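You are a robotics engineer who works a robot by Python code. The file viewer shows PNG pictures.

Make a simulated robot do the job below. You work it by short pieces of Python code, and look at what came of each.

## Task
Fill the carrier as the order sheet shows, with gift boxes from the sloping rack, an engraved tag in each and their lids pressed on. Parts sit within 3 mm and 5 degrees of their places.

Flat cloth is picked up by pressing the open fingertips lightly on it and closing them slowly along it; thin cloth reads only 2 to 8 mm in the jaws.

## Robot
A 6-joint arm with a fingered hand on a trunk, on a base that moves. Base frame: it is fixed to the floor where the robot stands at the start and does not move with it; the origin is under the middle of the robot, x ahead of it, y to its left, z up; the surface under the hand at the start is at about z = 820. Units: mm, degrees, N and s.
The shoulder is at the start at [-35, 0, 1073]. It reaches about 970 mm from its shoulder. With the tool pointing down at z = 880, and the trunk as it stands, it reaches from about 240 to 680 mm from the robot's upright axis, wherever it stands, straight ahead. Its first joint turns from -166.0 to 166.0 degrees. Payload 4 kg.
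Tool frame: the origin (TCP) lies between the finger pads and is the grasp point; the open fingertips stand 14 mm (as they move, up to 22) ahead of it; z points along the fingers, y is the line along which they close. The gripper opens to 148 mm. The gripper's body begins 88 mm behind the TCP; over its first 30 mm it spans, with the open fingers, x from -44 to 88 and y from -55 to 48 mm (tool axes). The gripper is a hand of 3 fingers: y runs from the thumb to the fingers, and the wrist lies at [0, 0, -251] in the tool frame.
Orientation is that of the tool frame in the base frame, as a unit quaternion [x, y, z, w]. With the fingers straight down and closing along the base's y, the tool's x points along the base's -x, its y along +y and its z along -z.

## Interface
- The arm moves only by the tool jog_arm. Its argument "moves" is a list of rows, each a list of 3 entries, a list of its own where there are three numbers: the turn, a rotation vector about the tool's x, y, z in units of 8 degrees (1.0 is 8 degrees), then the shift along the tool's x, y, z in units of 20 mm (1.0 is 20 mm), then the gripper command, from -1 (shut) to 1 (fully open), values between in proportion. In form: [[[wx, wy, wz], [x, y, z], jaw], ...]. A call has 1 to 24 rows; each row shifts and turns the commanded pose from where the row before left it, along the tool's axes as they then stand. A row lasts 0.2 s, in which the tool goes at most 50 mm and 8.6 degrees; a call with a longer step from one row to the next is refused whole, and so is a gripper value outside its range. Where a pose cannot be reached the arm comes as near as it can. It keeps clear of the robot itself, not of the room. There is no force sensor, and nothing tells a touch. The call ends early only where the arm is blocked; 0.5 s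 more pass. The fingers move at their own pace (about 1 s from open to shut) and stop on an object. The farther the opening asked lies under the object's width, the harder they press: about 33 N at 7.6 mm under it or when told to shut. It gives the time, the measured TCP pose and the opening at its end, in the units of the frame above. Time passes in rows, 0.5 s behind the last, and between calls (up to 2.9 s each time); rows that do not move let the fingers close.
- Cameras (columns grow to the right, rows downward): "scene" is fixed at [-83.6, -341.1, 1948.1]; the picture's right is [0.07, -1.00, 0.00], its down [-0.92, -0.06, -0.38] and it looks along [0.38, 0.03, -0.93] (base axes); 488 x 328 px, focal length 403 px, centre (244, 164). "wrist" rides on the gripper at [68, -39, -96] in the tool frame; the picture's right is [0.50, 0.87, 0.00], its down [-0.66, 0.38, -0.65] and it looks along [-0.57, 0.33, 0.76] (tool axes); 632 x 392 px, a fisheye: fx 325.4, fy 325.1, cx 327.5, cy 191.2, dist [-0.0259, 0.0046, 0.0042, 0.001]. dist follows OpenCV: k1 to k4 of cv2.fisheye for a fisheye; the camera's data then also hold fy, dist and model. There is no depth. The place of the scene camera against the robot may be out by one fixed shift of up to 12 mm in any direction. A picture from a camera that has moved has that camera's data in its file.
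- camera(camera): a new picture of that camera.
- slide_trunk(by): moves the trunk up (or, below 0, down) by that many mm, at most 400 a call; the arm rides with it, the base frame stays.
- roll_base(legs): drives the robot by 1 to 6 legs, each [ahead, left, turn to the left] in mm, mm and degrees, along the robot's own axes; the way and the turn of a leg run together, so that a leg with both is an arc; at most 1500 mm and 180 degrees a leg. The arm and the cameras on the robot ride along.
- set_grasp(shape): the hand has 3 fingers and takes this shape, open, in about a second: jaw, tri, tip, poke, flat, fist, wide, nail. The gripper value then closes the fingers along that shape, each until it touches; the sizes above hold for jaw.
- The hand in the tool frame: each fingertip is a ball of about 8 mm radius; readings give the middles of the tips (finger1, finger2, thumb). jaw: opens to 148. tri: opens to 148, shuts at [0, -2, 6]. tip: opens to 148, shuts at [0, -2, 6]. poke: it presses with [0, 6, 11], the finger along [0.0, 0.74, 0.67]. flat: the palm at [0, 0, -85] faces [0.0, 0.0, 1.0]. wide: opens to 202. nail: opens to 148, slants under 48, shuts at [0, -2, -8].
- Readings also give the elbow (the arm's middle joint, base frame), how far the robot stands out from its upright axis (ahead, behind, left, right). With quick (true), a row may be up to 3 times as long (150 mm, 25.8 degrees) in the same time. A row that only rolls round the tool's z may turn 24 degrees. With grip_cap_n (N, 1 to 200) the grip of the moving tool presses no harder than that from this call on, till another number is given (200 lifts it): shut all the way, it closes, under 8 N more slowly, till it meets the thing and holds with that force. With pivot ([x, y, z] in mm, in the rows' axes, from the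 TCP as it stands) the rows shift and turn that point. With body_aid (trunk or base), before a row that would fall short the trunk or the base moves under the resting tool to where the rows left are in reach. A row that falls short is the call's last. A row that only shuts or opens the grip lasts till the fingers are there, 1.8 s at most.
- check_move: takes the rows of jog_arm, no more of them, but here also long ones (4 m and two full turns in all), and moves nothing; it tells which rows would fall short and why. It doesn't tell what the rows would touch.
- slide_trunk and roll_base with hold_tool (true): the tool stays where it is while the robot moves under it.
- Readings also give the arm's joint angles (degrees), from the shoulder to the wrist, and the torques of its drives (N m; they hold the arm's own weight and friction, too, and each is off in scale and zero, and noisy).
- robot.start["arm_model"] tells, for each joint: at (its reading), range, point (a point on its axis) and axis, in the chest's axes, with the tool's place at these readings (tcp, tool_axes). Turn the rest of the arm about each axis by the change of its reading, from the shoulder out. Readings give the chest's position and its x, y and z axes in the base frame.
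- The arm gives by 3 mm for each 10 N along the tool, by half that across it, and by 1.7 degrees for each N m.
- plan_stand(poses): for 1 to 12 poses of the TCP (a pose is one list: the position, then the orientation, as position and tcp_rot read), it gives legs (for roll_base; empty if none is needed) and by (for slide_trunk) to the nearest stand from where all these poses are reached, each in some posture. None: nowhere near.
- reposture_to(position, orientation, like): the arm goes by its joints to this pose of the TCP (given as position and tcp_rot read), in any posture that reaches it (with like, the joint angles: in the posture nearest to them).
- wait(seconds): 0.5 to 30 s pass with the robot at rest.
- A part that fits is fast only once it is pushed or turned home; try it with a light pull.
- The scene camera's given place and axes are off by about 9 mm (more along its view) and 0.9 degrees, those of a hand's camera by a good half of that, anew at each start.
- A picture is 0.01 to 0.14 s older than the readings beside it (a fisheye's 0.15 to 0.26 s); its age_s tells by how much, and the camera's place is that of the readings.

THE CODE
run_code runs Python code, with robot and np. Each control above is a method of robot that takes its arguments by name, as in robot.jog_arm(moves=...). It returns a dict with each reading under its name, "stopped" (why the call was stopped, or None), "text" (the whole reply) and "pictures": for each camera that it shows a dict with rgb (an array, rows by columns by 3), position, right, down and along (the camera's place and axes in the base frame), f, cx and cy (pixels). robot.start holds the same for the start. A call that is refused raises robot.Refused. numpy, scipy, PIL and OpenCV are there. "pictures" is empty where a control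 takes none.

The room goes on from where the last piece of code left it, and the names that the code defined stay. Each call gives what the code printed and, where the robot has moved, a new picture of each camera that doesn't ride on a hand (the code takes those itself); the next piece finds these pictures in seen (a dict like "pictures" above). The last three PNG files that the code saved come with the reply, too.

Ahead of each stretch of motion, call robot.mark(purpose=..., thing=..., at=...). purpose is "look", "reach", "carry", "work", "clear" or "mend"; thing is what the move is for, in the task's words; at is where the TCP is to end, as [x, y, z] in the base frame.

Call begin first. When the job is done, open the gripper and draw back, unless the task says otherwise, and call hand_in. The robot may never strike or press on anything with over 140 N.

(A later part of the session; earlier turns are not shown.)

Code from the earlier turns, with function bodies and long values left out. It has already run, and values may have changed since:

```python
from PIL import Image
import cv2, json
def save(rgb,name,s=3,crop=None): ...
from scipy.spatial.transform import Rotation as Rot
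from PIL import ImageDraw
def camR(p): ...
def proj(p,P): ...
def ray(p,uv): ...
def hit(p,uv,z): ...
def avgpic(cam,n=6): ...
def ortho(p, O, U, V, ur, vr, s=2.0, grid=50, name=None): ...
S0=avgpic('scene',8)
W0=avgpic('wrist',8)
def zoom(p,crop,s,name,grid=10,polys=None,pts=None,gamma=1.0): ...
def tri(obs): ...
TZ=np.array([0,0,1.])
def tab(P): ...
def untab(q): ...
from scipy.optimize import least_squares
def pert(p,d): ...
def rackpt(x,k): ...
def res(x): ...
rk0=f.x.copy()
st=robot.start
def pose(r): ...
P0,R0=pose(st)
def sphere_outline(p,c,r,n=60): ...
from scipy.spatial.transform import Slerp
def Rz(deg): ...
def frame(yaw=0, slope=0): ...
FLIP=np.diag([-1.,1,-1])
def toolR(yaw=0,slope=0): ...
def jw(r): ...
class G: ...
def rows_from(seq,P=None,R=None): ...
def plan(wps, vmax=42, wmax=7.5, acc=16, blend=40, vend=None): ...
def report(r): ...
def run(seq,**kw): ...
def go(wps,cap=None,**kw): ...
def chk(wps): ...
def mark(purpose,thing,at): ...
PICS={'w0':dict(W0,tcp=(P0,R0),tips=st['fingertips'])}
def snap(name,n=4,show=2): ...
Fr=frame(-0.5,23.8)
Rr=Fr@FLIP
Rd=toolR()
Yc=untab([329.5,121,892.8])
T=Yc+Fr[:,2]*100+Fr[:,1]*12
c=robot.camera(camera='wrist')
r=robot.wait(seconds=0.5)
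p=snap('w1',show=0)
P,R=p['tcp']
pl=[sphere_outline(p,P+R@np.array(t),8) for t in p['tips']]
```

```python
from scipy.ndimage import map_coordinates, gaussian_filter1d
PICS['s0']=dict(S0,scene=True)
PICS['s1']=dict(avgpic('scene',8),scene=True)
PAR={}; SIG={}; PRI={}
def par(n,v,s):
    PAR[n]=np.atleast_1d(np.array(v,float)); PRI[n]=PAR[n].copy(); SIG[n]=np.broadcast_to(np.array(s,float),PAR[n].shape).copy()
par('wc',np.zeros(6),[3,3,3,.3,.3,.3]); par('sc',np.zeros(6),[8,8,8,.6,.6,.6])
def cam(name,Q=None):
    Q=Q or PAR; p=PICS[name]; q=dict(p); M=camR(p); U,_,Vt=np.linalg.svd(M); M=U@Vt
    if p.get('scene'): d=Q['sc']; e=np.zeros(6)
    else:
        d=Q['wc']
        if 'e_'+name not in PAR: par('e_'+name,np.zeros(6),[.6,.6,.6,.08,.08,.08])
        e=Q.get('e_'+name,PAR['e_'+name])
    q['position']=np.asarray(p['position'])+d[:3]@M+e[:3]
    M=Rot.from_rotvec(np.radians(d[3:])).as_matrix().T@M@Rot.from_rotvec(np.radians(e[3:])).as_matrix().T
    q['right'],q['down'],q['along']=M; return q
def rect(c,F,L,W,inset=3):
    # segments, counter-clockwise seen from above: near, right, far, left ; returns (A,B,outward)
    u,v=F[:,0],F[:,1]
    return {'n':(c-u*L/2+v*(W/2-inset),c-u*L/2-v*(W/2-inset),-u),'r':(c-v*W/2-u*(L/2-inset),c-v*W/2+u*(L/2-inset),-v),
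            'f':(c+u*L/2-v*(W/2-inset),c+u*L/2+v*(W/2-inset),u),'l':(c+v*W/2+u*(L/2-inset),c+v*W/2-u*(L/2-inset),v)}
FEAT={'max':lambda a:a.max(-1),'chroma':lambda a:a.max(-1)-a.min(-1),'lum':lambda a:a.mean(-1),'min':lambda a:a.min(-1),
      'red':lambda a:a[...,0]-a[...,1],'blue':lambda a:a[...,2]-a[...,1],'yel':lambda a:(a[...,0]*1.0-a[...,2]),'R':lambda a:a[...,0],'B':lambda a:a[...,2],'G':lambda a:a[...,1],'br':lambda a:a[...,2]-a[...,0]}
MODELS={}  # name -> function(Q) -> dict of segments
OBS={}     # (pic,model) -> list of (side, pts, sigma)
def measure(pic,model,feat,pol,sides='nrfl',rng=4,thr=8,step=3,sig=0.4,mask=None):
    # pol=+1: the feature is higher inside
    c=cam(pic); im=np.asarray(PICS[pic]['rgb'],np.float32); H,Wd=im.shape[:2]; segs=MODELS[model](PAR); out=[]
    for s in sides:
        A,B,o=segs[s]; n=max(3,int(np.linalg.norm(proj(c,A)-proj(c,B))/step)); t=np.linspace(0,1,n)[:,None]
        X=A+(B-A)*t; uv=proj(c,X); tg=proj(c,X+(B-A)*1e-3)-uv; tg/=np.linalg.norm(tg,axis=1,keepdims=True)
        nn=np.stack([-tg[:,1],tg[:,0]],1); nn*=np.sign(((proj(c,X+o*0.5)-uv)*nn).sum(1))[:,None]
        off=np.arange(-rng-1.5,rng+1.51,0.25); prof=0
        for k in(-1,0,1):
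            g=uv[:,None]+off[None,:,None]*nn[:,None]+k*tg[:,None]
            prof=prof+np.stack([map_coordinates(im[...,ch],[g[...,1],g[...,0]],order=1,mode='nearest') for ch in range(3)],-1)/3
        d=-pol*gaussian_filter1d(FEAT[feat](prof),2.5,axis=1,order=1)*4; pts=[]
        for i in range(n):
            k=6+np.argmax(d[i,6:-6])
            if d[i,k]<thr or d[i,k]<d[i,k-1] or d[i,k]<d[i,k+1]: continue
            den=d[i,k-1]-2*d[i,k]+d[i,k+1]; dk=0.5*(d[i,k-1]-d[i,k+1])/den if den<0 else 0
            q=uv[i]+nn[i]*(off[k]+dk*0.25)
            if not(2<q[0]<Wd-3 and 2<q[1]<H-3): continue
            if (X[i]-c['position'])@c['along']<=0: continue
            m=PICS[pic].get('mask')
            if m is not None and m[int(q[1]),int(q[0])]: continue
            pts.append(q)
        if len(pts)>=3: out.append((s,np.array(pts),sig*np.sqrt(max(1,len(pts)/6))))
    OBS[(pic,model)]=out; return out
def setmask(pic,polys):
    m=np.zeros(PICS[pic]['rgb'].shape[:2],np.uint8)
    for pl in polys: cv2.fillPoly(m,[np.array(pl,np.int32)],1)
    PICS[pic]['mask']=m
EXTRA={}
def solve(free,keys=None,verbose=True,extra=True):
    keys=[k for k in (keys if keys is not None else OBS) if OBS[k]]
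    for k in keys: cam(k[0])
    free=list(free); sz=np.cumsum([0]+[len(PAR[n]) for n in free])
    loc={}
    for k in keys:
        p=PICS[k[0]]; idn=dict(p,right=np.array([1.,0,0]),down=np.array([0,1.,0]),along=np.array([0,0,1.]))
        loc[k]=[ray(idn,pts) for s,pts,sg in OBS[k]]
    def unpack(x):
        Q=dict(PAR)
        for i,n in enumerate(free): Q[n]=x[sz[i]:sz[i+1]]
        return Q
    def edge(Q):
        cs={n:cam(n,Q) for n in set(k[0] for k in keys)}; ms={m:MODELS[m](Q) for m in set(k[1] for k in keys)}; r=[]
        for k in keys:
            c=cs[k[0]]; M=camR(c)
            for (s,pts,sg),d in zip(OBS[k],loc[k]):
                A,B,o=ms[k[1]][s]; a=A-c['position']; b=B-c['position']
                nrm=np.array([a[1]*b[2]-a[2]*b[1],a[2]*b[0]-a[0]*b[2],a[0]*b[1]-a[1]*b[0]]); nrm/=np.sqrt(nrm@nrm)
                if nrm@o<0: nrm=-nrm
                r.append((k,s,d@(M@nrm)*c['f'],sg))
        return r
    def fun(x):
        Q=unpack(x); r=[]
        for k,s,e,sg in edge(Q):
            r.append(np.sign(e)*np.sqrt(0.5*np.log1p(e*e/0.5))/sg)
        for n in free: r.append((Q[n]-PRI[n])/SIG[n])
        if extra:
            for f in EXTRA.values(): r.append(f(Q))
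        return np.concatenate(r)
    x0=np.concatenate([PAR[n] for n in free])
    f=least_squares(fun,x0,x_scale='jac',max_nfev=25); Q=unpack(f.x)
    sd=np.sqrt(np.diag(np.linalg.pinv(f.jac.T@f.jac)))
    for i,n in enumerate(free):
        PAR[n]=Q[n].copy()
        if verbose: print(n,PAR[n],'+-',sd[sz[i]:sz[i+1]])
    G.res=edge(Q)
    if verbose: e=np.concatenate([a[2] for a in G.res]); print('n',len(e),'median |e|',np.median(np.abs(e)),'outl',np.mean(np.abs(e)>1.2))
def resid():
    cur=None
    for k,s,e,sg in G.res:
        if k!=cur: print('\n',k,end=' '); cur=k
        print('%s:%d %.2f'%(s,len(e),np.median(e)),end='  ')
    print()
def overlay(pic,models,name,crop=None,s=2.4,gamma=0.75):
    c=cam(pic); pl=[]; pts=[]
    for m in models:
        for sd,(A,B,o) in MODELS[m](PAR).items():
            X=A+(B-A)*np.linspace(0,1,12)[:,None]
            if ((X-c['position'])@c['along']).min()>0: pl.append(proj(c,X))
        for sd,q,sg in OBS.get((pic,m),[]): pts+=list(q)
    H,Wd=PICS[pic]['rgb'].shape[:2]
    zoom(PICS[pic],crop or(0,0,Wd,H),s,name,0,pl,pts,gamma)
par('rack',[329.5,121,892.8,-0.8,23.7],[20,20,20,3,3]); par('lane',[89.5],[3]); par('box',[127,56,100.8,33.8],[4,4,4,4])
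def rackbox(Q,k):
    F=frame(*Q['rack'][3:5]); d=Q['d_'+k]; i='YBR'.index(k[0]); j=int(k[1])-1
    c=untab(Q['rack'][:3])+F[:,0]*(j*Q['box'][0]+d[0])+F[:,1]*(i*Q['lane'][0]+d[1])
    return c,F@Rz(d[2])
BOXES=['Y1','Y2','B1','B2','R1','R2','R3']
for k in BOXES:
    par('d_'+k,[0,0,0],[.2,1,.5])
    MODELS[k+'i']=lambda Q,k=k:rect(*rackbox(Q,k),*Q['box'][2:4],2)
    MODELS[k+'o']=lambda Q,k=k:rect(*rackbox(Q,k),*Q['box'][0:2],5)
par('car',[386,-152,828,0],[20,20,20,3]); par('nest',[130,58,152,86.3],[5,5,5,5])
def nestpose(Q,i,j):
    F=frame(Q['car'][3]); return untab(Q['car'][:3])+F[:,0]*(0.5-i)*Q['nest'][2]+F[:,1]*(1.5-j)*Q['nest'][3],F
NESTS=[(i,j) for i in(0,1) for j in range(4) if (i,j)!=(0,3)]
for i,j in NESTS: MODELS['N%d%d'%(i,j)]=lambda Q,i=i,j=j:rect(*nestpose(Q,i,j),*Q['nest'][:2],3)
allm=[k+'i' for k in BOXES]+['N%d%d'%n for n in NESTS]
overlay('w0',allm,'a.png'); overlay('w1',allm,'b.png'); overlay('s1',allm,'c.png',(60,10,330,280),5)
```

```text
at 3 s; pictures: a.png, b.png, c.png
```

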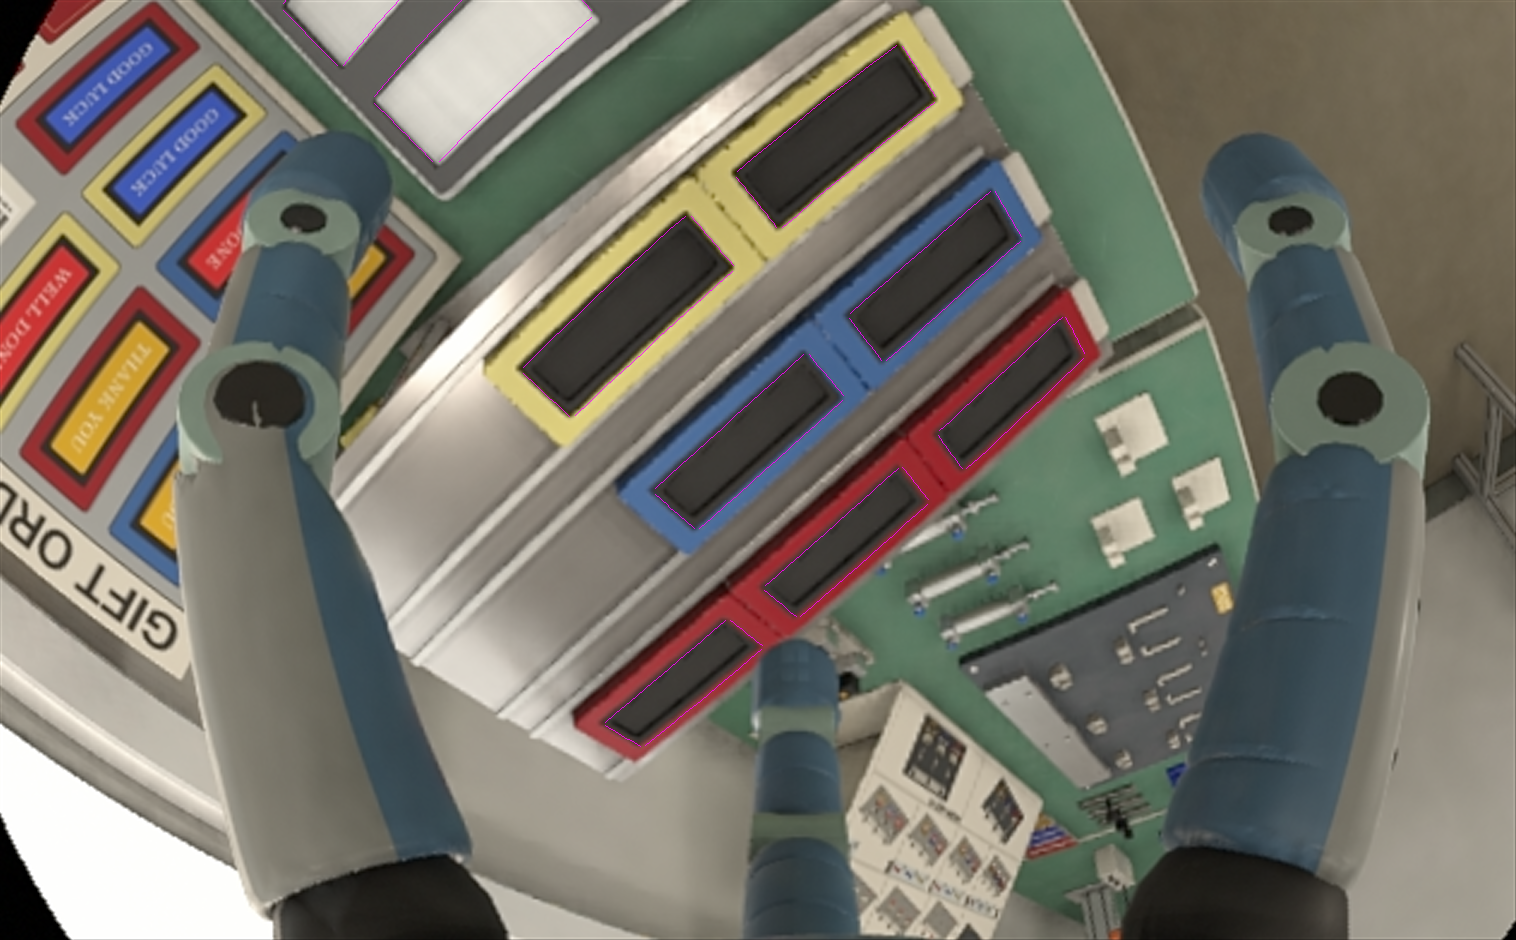

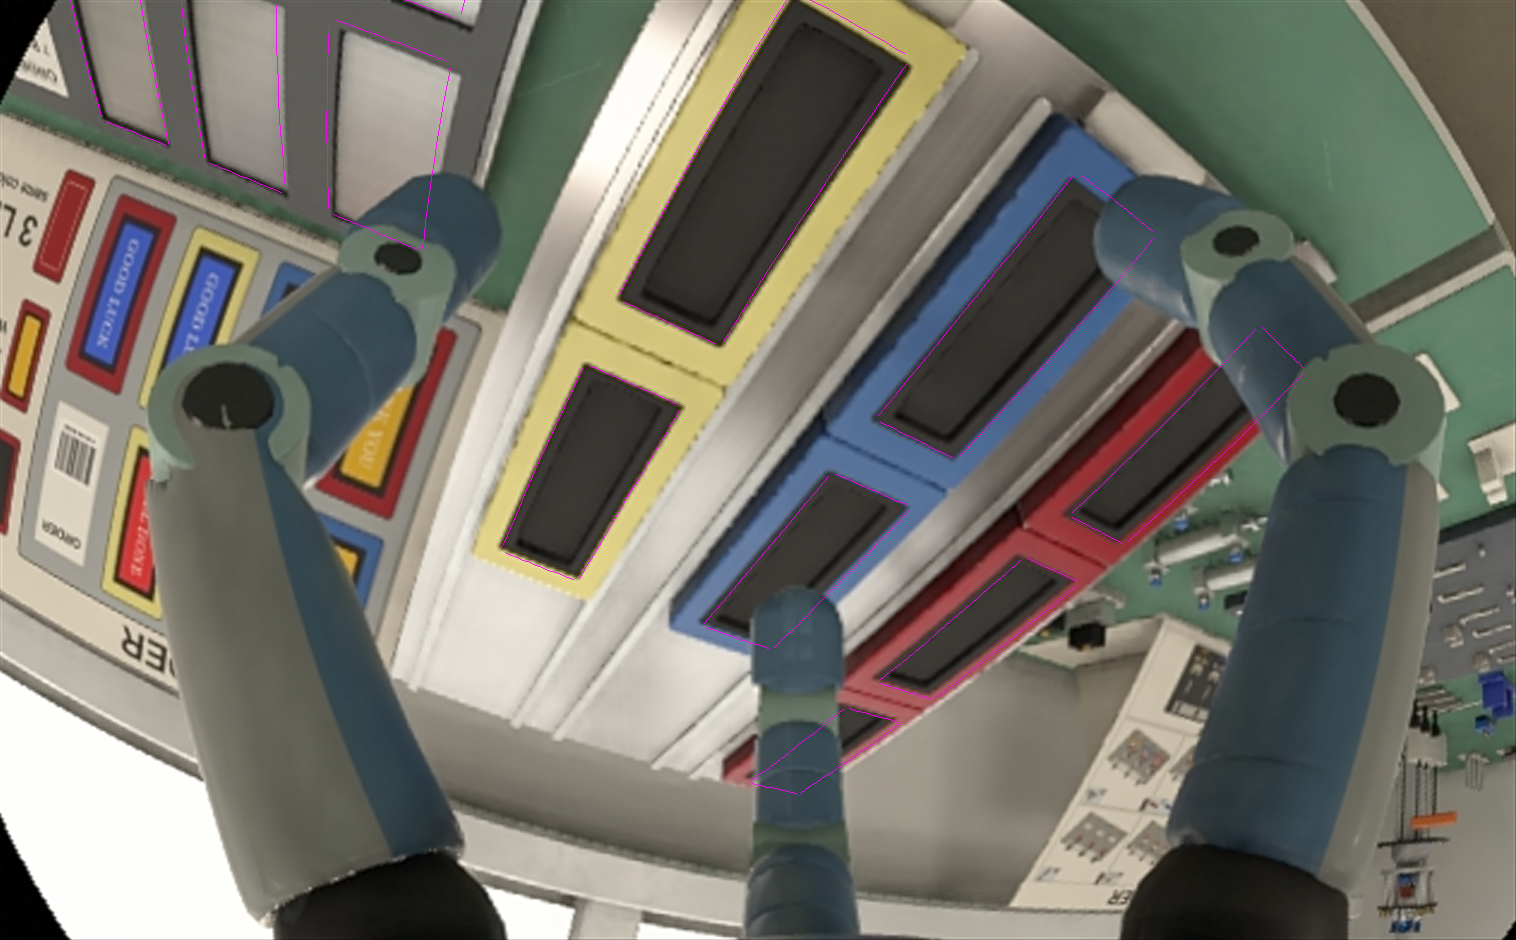

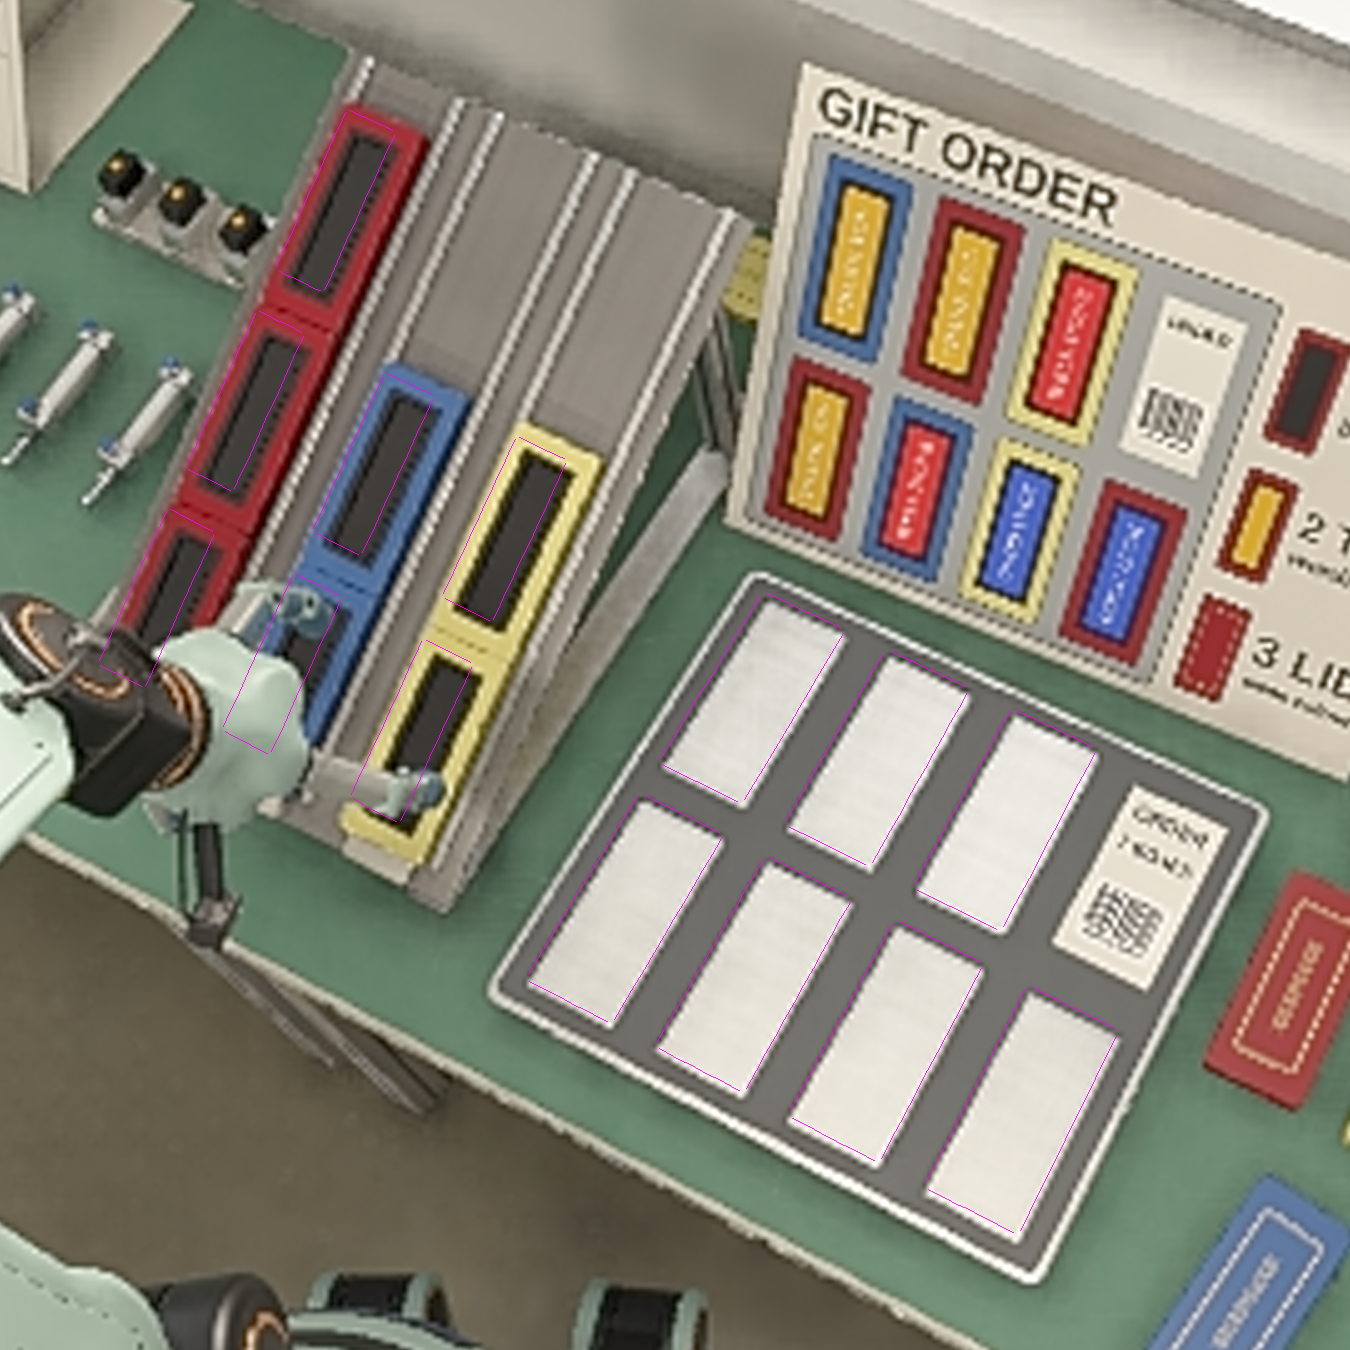

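```python
def automask(pic,extra=None):
    p=PICS[pic]; P,R=p['tcp']; m=np.zeros(p['rgb'].shape[:2],np.uint8)
    t=[proj(p,P+R@np.array(a))+np.array(o) for a,o in zip(p['tips'],[(8,-13),(5,-5),(4,-14)])]
    I=lambda a:(int(a[0]),int(a[1]))
    def ln(a,b,w): cv2.line(m,I(a),I(b),1,int(w))
    ln(t[0],(563,166),70); ln(t[0],t[0]+(35,3),62); ln(t[0]+(35,3),(563,166),66); ln((563,166),(530,392),92)
    ln(t[2],(97,166),70); ln(t[2],t[2]+(-25,8),62); ln((97,166),(150,392),92)
    ln(t[1],(332,392),50)
    p['mask']=m
for n in('w0','w1'): automask(n)
setmask('s0',[[(60,20),(122,20),(128,72),(145,85),(147,100),(176,118),(174,132),(140,112),(140,137),(126,137),(118,125),(115,158),(100,158),(98,120),(60,150)]])
setmask('s1',[[(50,125),(100,130),(112,122),(130,125),(128,140),(124,158),(152,162),(152,175),(120,172),(100,210),(50,210)]])
par('ndep',[5],[4])
def nestmodel(Q,i,j,low):
    c,F=nestpose(Q,i,j); return rect(c-TZ*Q['ndep'][0]*low,F,*Q['nest'][:2],3)
for i,j in NESTS:
    MODELS['N%d%d'%(i,j)]=lambda Q,i=i,j=j:nestmodel(Q,i,j,0)
    MODELS['F%d%d'%(i,j)]=lambda Q,i=i,j=j:nestmodel(Q,i,j,1)
def meas_nests(pic,nests,rng=4,sides='nrfl'):
    c=cam(pic)
    for i,j in nests:
        sg=MODELS['N%d%d'%(i,j)](PAR)
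        top=''.join(s for s in sides if (c['position']-sg[s][0])@sg[s][2]>0); low=''.join(s for s in sides if s not in top)
        measure(pic,'N%d%d'%(i,j),'lum',1,top,rng,thr=15); measure(pic,'F%d%d'%(i,j),'lum',1,low,rng,thr=15)
BF={'Y':'R','B':'B','R':'R'}
PAR['sc']=np.r_[camR(S0)@rk0[15:18],camR(S0)@rk0[18:21]]
def allmeas(rng):
    for pic in('w0','w1','s0','s1'):
        for k in BOXES: measure(pic,k+'i',BF[k[0]],-1,rng=rng if pic[0]=='w' else min(rng,2.5),thr=10)
        meas_nests(pic,NESTS,rng+2)
FREE=['wc','sc','e_w0','e_w1','rack','lane','box','car','nest','ndep']+['d_'+k for k in BOXES]
import time; t0=time.time()
allmeas(4); solve(FREE,verbose=False); allmeas(1.5); solve(FREE); resid(); print(time.time()-t0)
overlay('w1',allm+['F%d%d'%n for n in NESTS],'b.png')
```

```text
wc [-2.7   2.64 -1.42 -0.37  0.03  0.06] +- [1.96 2.51 1.92 0.11 0.17 0.13]
sc [ 6.21  8.93  1.4   0.8  -0.53  1.14] +- [4.32 4.02 5.34 0.17 0.18 0.18]
e_w0 [ 0.25 -0.15 -0.2  -0.02 -0.   -0.02] +- [0.57 0.52 0.54 0.07 0.07 0.06]
e_w1 [-0.22  0.19  0.22  0.02 -0.03  0.03] +- [0.57 0.52 0.55 0.07 0.07 0.06]
rack [334.39 121.18 895.14  -1.36  23.91] +- [1.6  2.35 2.47 0.21 0.13]
lane [90.05] +- [0.64]
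box [127.32  56.   101.78  35.49] +- [0.64 4.   0.51 0.19]
car [ 386.51 -145.93  834.75   -1.32] +- [1.74 2.77 2.64 0.2 ]
nest [130.07  57.67 152.08  86.26] +- [0.69 0.33 0.78 0.43]
ndep [4.51] +- [0.32]
d_Y1 [ 0.03 -0.01 -0.03] +- [0.15 0.64 0.14]
d_Y2 [ 0.04 -0.02 -0.02] +- [0.15 0.65 0.15]
d_B1 [ 0.04 -0.01  0.04] +- [0.14 0.41 0.18]
d_B2 [-0.01  0.   -0.04] +- [0.12 0.4  0.19]
d_R1 [-0.05 -0.07  0.01] +- [0.16 0.58 0.23]
d_R2 [-0.06 -0.03  0.  ] +- [0.14 0.55 0.23]
d_R3 [ 0.02  0.13 -0.01] +- [0.18 0.59 0.27]
n 1866 median |e| 0.0824152261620181 outl 0.0

 ('w0', 'Y1i') n:8 -0.08  r:28 0.07  f:9 -0.01  l:27 -0.05  
 ('w0', 'Y2i') n:9 0.02  r:30 -0.05  f:9 0.04  l:29 0.03  
 ('w0', 'B1i') n:7 0.04  r:26 0.08  f:7 -0.01  l:25 0.04  
 ('w0', 'B2i') n:7 0.05  r:28 0.02  f:7 0.05  l:26 0.11  
 ('w0', 'R1i') n:6 -0.06  r:23 -0.09  f:6 0.02  l:22 -0.15  
 ('w0', 'R2i') n:5 -0.02  r:24 -0.13  f:4 -0.00  l:22 -0.09  
 ('w0', 'R3i') n:3 -0.15  r:21 -0.10  f:5 -0.05  l:17 -0.09  
 ('w0', 'N00') l:29 -0.15  
 ('w0', 'F00') r:18 -0.13  f:5 0.03  
 ('w0', 'N01') l:11 -0.01  
 ('w0', 'F01') f:10 -0.09  
 ('w1', 'Y1i') n:15 0.03  r:46 0.14  f:14 0.06  l:45 0.27  
 ('w1', 'Y2i') n:13 0.02  r:27 0.04  f:10 -0.00  l:27 0.00  
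 ('w1', 'B1i') r:42 0.13  f:11 0.01  l:30 0.15  
 ('w1', 'B2i') n:11 0.04  r:26 0.16  f:5 0.06  l:12 0.10  
 ('w1', 'R1i') r:26 0.02  f:7 -0.04  l:21 0.01  
 ('w1', 'R2i') n:7 0.11  r:25 0.07  f:7 0.01  l:24 0.00  
 ('w1', 'R3i') n:4 -0.07  l:5 -0.12  
 ('w1', 'N00') n:15 -0.09  l:8 -0.13  
 ('w1', 'F00') r:20 0.01  
 ('w1', 'N01') l:22 0.05  
 ('w1', 'F01') r:21 -0.02  f:9 0.02  
 ('w1', 'N02') l:14 0.04  
 ('w1', 'F02') r:16 0.00  f:8 -0.06  
 ('w1', 'N10') l:4 0.08  
 ('w1', 'F10') f:7 0.09  
 ('s0', 'Y1i') n:3 -0.22  r:11 -0.14  f:3 -0.03  l:11 -0.21  
 ('s0', 'Y2i') n:3 -0.24  r:7 -0.07  f:3 -0.12  l:7 -0.16  
 ('s0', 'B1i') n:3 -0.08  r:9 -0.13  
 ('s0', 'R1i') n:3 -0.14  r:6 -0.42  l:6 -0.30  
 ('s0', 'R3i') r:9 -0.32  f:3 -0.21  l:4 -0.33  
 ('s0', 'N00') n:5 -0.05  r:12 0.01  
 ('s0', 'F00') f:5 -0.08  l:12 -0.00  
 ('s0', 'N01') n:5 0.08  r:13 0.00  
 ('s0', 'F01') f:5 -0.03  l:12 0.04  
 ('s0', 'N02') n:5 -0.05  r:13 -0.04  
 ('s0', 'F02') f:5 0.02  l:13 0.05  
 ('s0', 'N10') n:5 -0.01  r:14 0.02  
 ('s0', 'F10') f:5 -0.02  l:13 -0.02  
 ('s0', 'N11') n:5 0.02  r:14 0.03  
 ('s0', 'F11') f:5 0.04  l:14 0.00  
 ('s0', 'N12') n:6 0.02  r:14 -0.01  
 ('s0', 'F12') f:5 0.02  l:14 -0.01  
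 ('s0', 'N13') n:6 0.06  r:14 0.11  
 ('s0', 'F13') f:6 0.04  l:14 0.03  
 ('s1', 'Y1i') r:7 -0.14  f:3 -0.03  l:7 -0.20  
 ('s1', 'Y2i') n:3 -0.24  r:11 -0.05  f:3 -0.12  l:11 -0.16  
 ('s1', 'B2i') n:3 -0.22  r:11 -0.14  f:3 -0.09  l:11 -0.11  
 ('s1', 'R1i') r:4 -0.33  f:3 -0.20  l:4 -0.31  
 ('s1', 'R2i') n:3 -0.12  r:11 -0.40  f:3 -0.11  l:11 -0.30  
 ('s1', 'R3i') n:3 -0.23  r:11 -0.32  f:3 -0.20  l:11 -0.37  
 ('s1', 'N00') n:5 -0.04  r:12 0.01  
 ('s1', 'F00') f:5 -0.08  l:12 -0.01  
 ('s1', 'N01') n:5 0.09  r:13 0.00  
 ('s1', 'F01') f:5 -0.03  l:12 0.04  
 ('s1', 'N02') n:5 -0.05  r:13 -0.04  
 ('s1', 'F02') f:5 0.02  l:13 0.05  
 ('s1', 'N10') n:5 -0.02  r:14 0.03  
 ('s1', 'F10') f:5 -0.03  l:13 -0.01  
 ('s1', 'N11') n:5 0.02  r:14 0.03  
 ('s1', 'F11') f:5 0.02  l:14 0.01  
 ('s1', 'N12') n:6 0.02  r:14 -0.00  
 ('s1', 'F12') f:5 0.03  l:14 -0.01  
 ('s1', 'N13') n:6 0.05  r:14 0.11  
 ('s1', 'F13') f:6 0.03  l:14 0.04  
13.208305597305298
at 3 s; pictures: b.png
```

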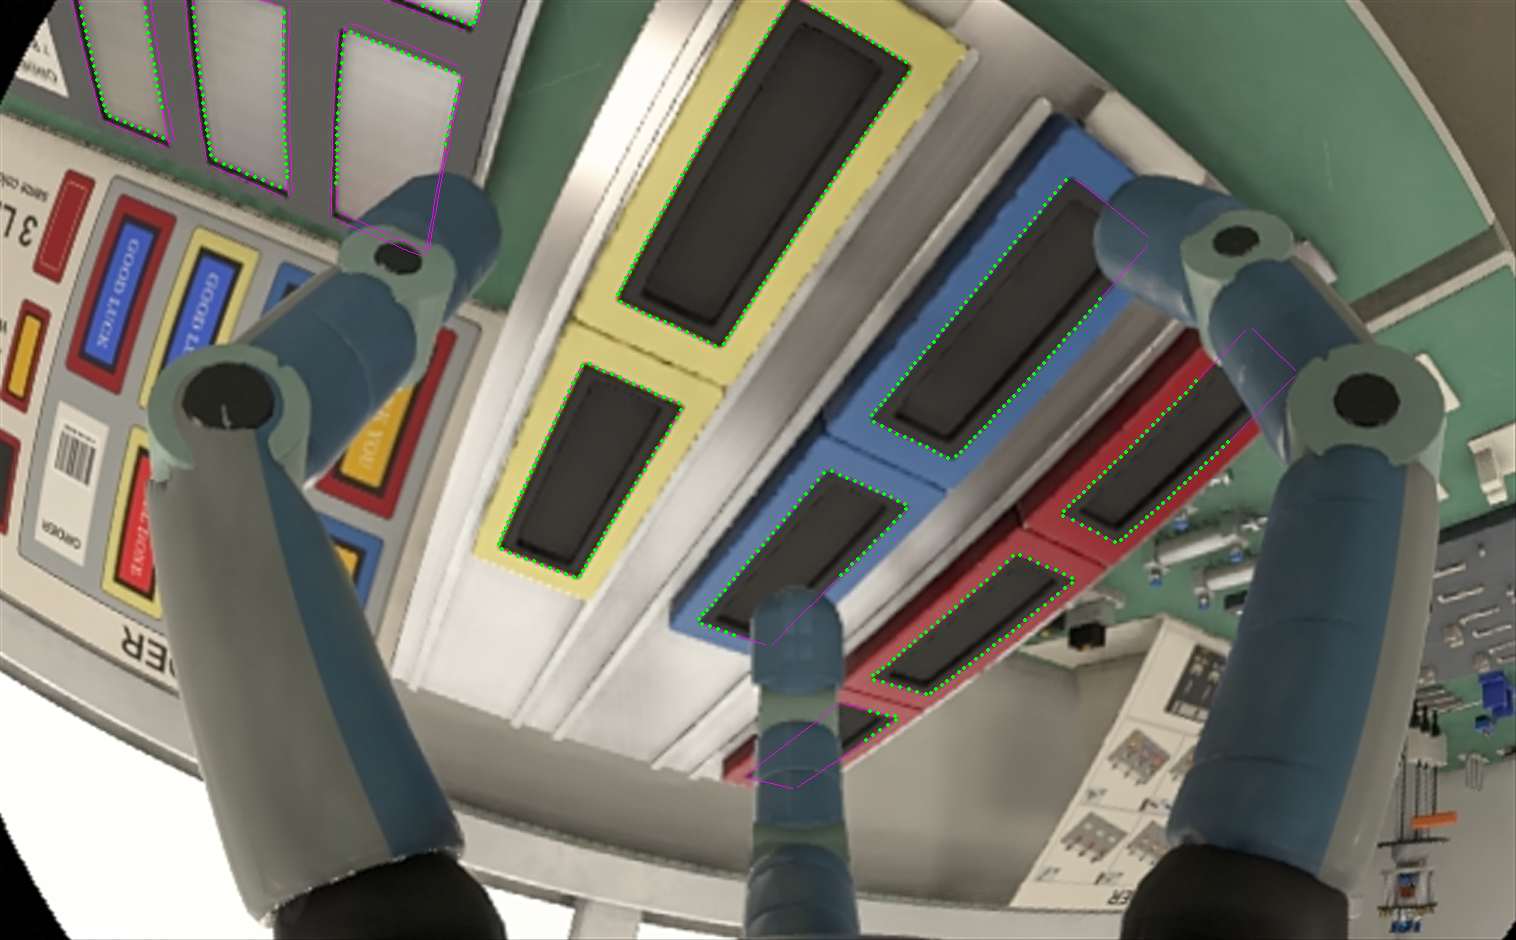

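```python
TIPOBS=[]
def tipedge(pic,i,cen,rad,a0,a1):
    im=PICS[pic]['rgb']; pts=[]
    for a in np.radians(np.arange(a0,a1,8)):
        d=np.array([np.cos(a),-np.sin(a)]); off=np.arange(rad-6,rad+6,0.25); g=np.array(cen)+off[:,None]*d
        pr=np.stack([map_coordinates(im[...,ch],[g[:,1],g[:,0]],order=1) for ch in range(3)],-1)
        dd=np.linalg.norm(gaussian_filter1d(pr,2.5,axis=0,order=1),axis=1); k=np.argmax(dd); pts.append(g[k])
    TIPOBS.append((pic,i,np.array(pts))); return pts
TIPOBS.clear()
a=tipedge('w0',2,(141,76),22,0,110)+tipedge('w0',0,(523,78),22,70,185)+tipedge('w0',1,(332,282),16,25,155)
b=tipedge('w1',2,(185,96),23,-10,110)+tipedge('w1',0,(479,97),23,85,200)+tipedge('w1',1,(332,262),18,20,160)
par('tipr',[9,0],[1.5,1.0])
TIPR={'w0':82,'w1':61.5}
def tipres(Q):
    r=[]
    for pic,i,pts in TIPOBS:
        # in the tool frame, with the nominal mount
        M=MC.copy(); d=Q['wc']; pos=CT+d[:3]@M; M=Rot.from_rotvec(np.radians(d[3:])).as_matrix().T@M
        c=dict(PICS[pic],position=pos,right=M[0],down=M[1],along=M[2]); rr=TIPR[pic]
        t=np.array([[rr*.866,rr/2,6],[-rr*.866,rr/2,6],[0,-rr,6]][i])+[0,0,Q['tipr'][1]]-pos
        dd=ray(c,pts); e=np.linalg.norm(np.cross(dd,t),axis=1)-Q['tipr'][0]
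        r.append(np.sign(e)*np.sqrt(0.25*np.log1p(e*e/0.25))/1.0)
    return np.concatenate(r)
MC=camR(W0)@R0; CT=np.array([67.9,-39.2,-96.0]); print(MC.round(4),camR(PICS['w1'])@PICS['w1']['tcp'][1])
EXTRA['tips']=tipres
solve(FREE+['tipr']); print(tipres(PAR).round(1))
zoom(PICS['w1'],(130,50,560,300),3.5,'a.png',0,None,b,0.7)
c=cam('w1'); cc,F=rackbox(PAR,'B1')
print('cam in rack frame',(c['position']-cc)@F)
ortho(c,rackbox(PAR,'Y1')[0],-F[:,1],-F[:,0],(-170,70),(-220,90),4.5,10,'b.png')
```

```text
[[ 0.5   0.87  0.  ]
 [-0.66  0.38 -0.65]
 [-0.57  0.33  0.76]] [[ 0.5   0.87  0.  ]
 [-0.66  0.38 -0.65]
 [-0.57  0.32  0.76]]
wc [-2.07  2.67  2.15 -0.37 -0.05  0.09] +- [0.38 0.82 0.86 0.1  0.13 0.09]
sc [ 2.98  7.79  8.24  0.82 -0.47  1.2 ] +- [3.57 3.5  3.76 0.17 0.17 0.13]
e_w0 [ 0.6  -0.43 -0.21 -0.02 -0.03 -0.03] +- [0.5  0.49 0.54 0.07 0.07 0.06]
e_w1 [-0.58  0.45  0.26  0.02 -0.03  0.04] +- [0.5  0.49 0.54 0.06 0.07 0.06]
rack [335.94 122.62 894.26  -1.44  23.93] +- [0.76 0.89 1.33 0.15 0.13]
lane [89.61] +- [0.57]
box [126.67  56.   101.25  35.31] +- [0.49 4.   0.38 0.15]
car [ 387.54 -143.27  834.13   -1.4 ] +- [1.02 1.03 1.5  0.15]
nest [129.48  57.39 151.39  85.85] +- [0.55 0.28 0.62 0.33]
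ndep [4.47] +- [0.32]
d_Y1 [ 0.03 -0.   -0.03] +- [0.15 0.64 0.14]
d_Y2 [ 0.03  0.   -0.02] +- [0.15 0.65 0.15]
d_B1 [ 0.04 -0.02  0.05] +- [0.14 0.41 0.18]
d_B2 [-0.01  0.01 -0.03] +- [0.12 0.4  0.19]
d_R1 [-0.05 -0.1   0.03] +- [0.16 0.58 0.23]
d_R2 [-0.07 -0.05  0.01] +- [0.14 0.55 0.23]
d_R3 [0.02 0.16 0.02] +- [0.18 0.59 0.27]
tipr [ 9.36 -0.88] +- [0.41 0.9 ]
n 1866 median |e| 0.08273801171333897 outl 0.0
[ 0.2  0.   0.8  0.8  0.7  0.8  0.6  0.7  0.8  0.8 -0.2 -0.2 -0.  -0.1  0.   0.1  0.1 -0.   0.1  0.   0.   0.1  0.1  0.1  0.3  0.2  0.3  0.4  0.2  0.2 -0.   0.3  0.2
 -0.1 -0.3 -0.1 -0.1 -0.1 -0.  -0.1 -0.2 -0.2 -0.1  0.  -0.   0.2 -0.5 -0.5 -0.5 -0.5 -0.4 -0.3  0.2  0.1 -0.2  0.1  0.3  0.3  0.5  0.6  0.5  0.5  0.5  0.5  0.3  0.2
 -0.  -0.2 -0.3 -0.3 -0.4 -0.3 -0.2 -0.1  0.1 -0.   0.2  0.1 -0.  -0.2 -0.3 -0.5 -0.4 -0.6 -0.3 -0.3 -0.2 -0.4 -0.4 -0.6 -0.3 -0.9  0.4  0.5]
cam in rack frame [ -70.44 -121.84  197.65]
at 3 s; pictures: a.png, b.png
```

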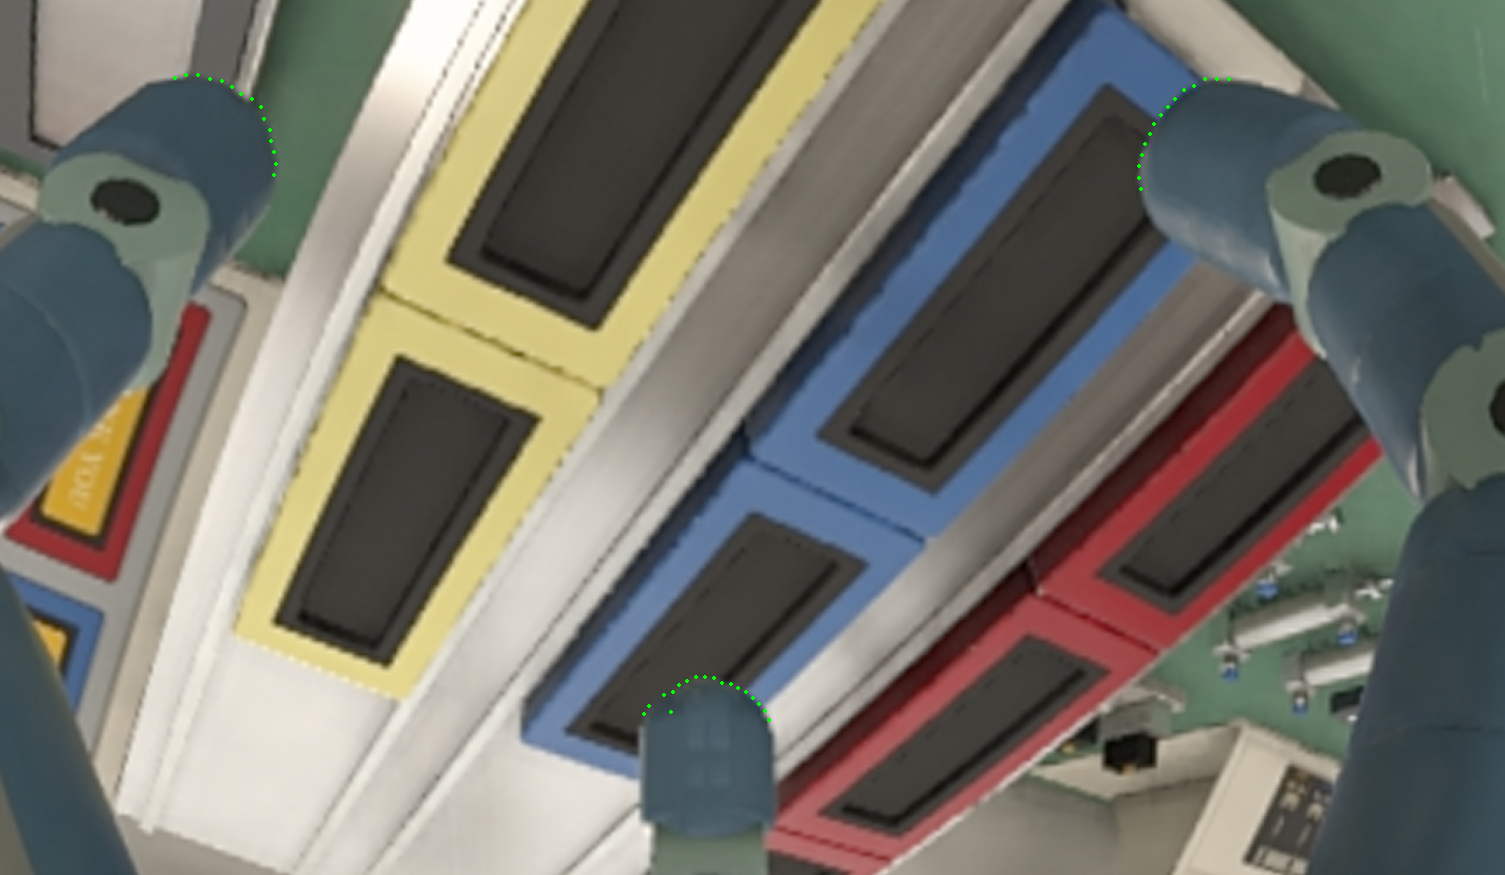

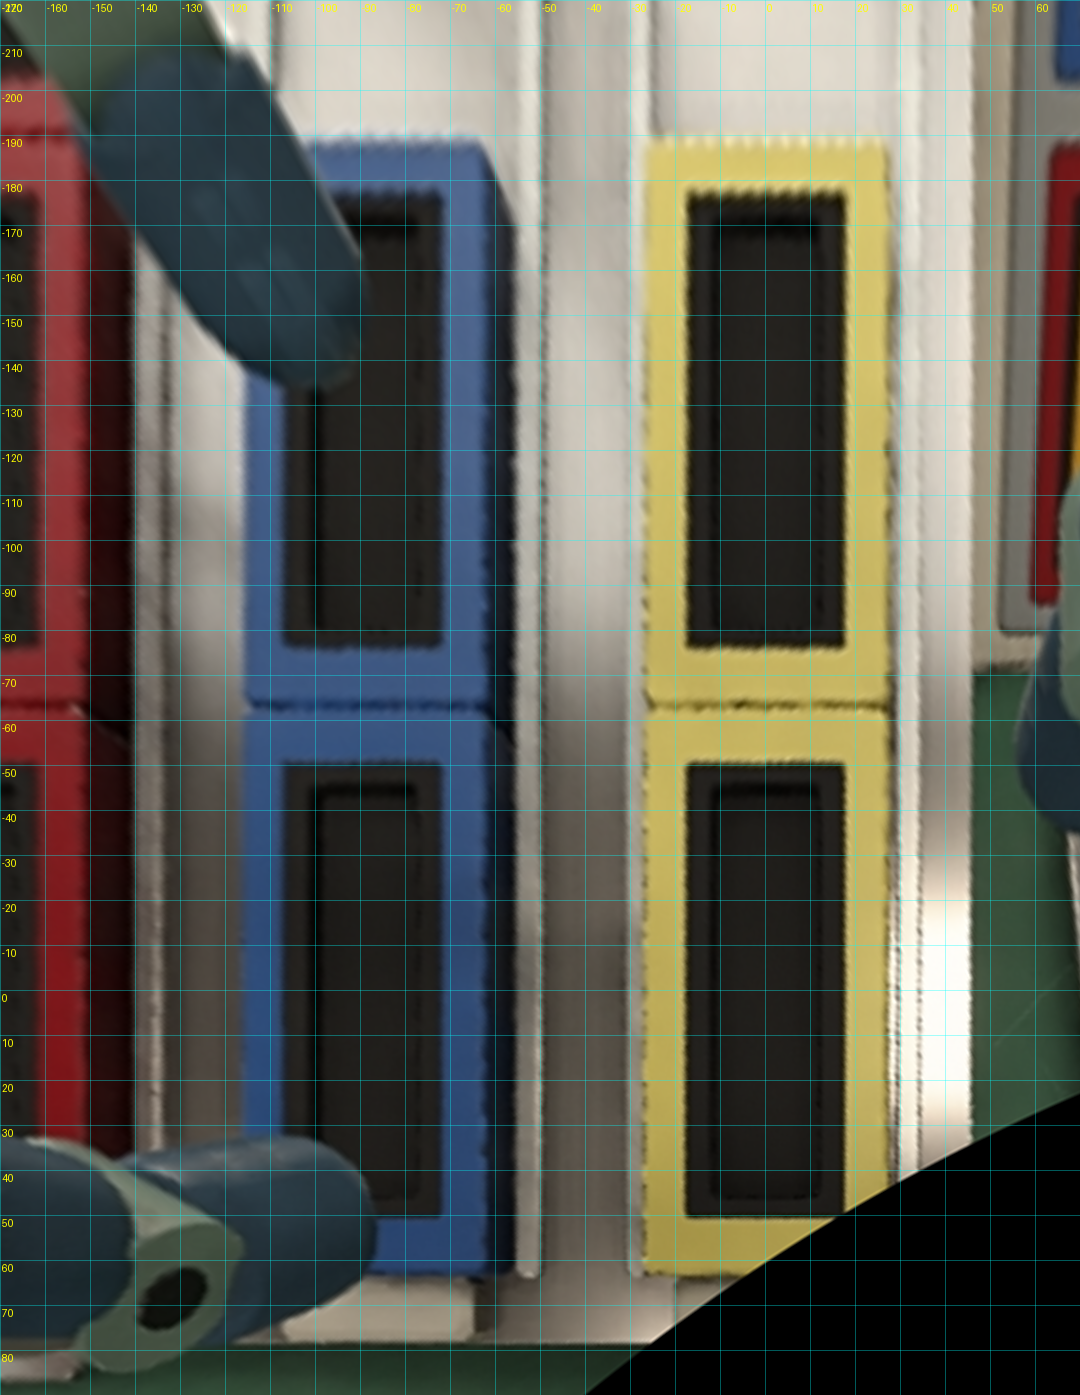

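```python
import matplotlib; matplotlib.use('Agg'); import matplotlib.pyplot as plt
cc,F=rackbox(PAR,'Y1')
fig,ax=plt.subplots(4,1,figsize=(16,12))
for a,(pic,u0,u1,d) in zip(ax,[('w1',-30,20,11),('w1',200,240,11),('w0',-30,30,11),('w0',210,280,11)]):
    c=cam(pic); vs=np.arange(-50,230,0.2); us=np.linspace(u0,u1,40)
    X=cc+us[:,None,None]*F[:,0]+vs[None,:,None]*F[:,1]-d*F[:,2]; uv=proj(c,X)
    for ch,col in enumerate('rgb'): a.plot(vs,map_coordinates(PICS[pic]['rgb'][...,ch],[uv[...,1],uv[...,0]],order=1).mean(0),col)
    a.set_title('%s %s cam %s'%(pic,(u0,u1),((c['position']-cc)@F).round(0))); a.set_xticks(np.arange(-50,230,10)); a.set_xticks(np.arange(-50,230,2),minor=True); a.grid(True); a.set_xlim(-50,230)
plt.tight_layout(); plt.savefig('a.png',dpi=95)
zoom(PICS['w1'],(330,0,500,130),8,'b.png',0,gamma=0.7)
zoom(PICS['w1'],(190,190,360,320),8,'c.png',0,gamma=1.5)
```

```text
Traceback (most recent call last):
  File "code14", line 2, in <module>
    import matplotlib; matplotlib.use('Agg'); import matplotlib.pyplot as plt
    ^^^^^^^^^^^^^^^^^
ModuleNotFoundError: No module named 'matplotlib'
at 3 s; pictures: none, as the robot has not moved
```

```python
def plot(rows,name,xr,W=1600,H=280,tick=10):
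    I=Image.new('RGB',(W,H*len(rows)),'white'); d=ImageDraw.Draw(I)
    for k,(title,xs,ys) in enumerate(rows):
        fx=lambda x:(x-xr[0])/(xr[1]-xr[0])*W
        for x in np.arange(xr[0],xr[1],tick/5): d.line([(fx(x),k*H),(fx(x),k*H+H)],fill=(235,235,235))
        for x in np.arange(xr[0],xr[1],tick): d.line([(fx(x),k*H),(fx(x),k*H+H)],fill=(170,170,170)); d.text((fx(x)+2,k*H+H-12),'%g'%x,fill='black')
        for y,col in zip(ys,('red','green','blue')): d.line([(fx(a),k*H+H-12-b/255*(H-20)) for a,b in zip(xs,y)],fill=col)
        d.text((5,k*H+2),title,fill='black')
    I.save(name)
cc,F=rackbox(PAR,'Y1'); rows=[]
for (pic,u0,u1,d) in [('w1',-30,20,11),('w1',200,240,11),('w0',-30,30,11),('w0',210,280,11)]:
    c=cam(pic); vs=np.arange(-50,230,0.2); us=np.linspace(u0,u1,40)
    X=cc+us[:,None,None]*F[:,0]+vs[None,:,None]*F[:,1]-d*F[:,2]; uv=proj(c,X)
    rows.append(('%s %s cam %s'%(pic,(u0,u1),((c['position']-cc)@F).round(0)),vs,[map_coordinates(PICS[pic]['rgb'][...,ch],[uv[...,1],uv[...,0]],order=1).mean(0) for ch in range(3)]))
plot(rows,'a.png',(-50,230))
zoom(PICS['w1'],(330,0,500,130),8,'b.png',0,gamma=0.7)
zoom(PICS['w1'],(190,190,360,320),8,'c.png',0,gamma=1.5)
```

```text
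at 3 s; pictures: a.png, b.png, c.png
```

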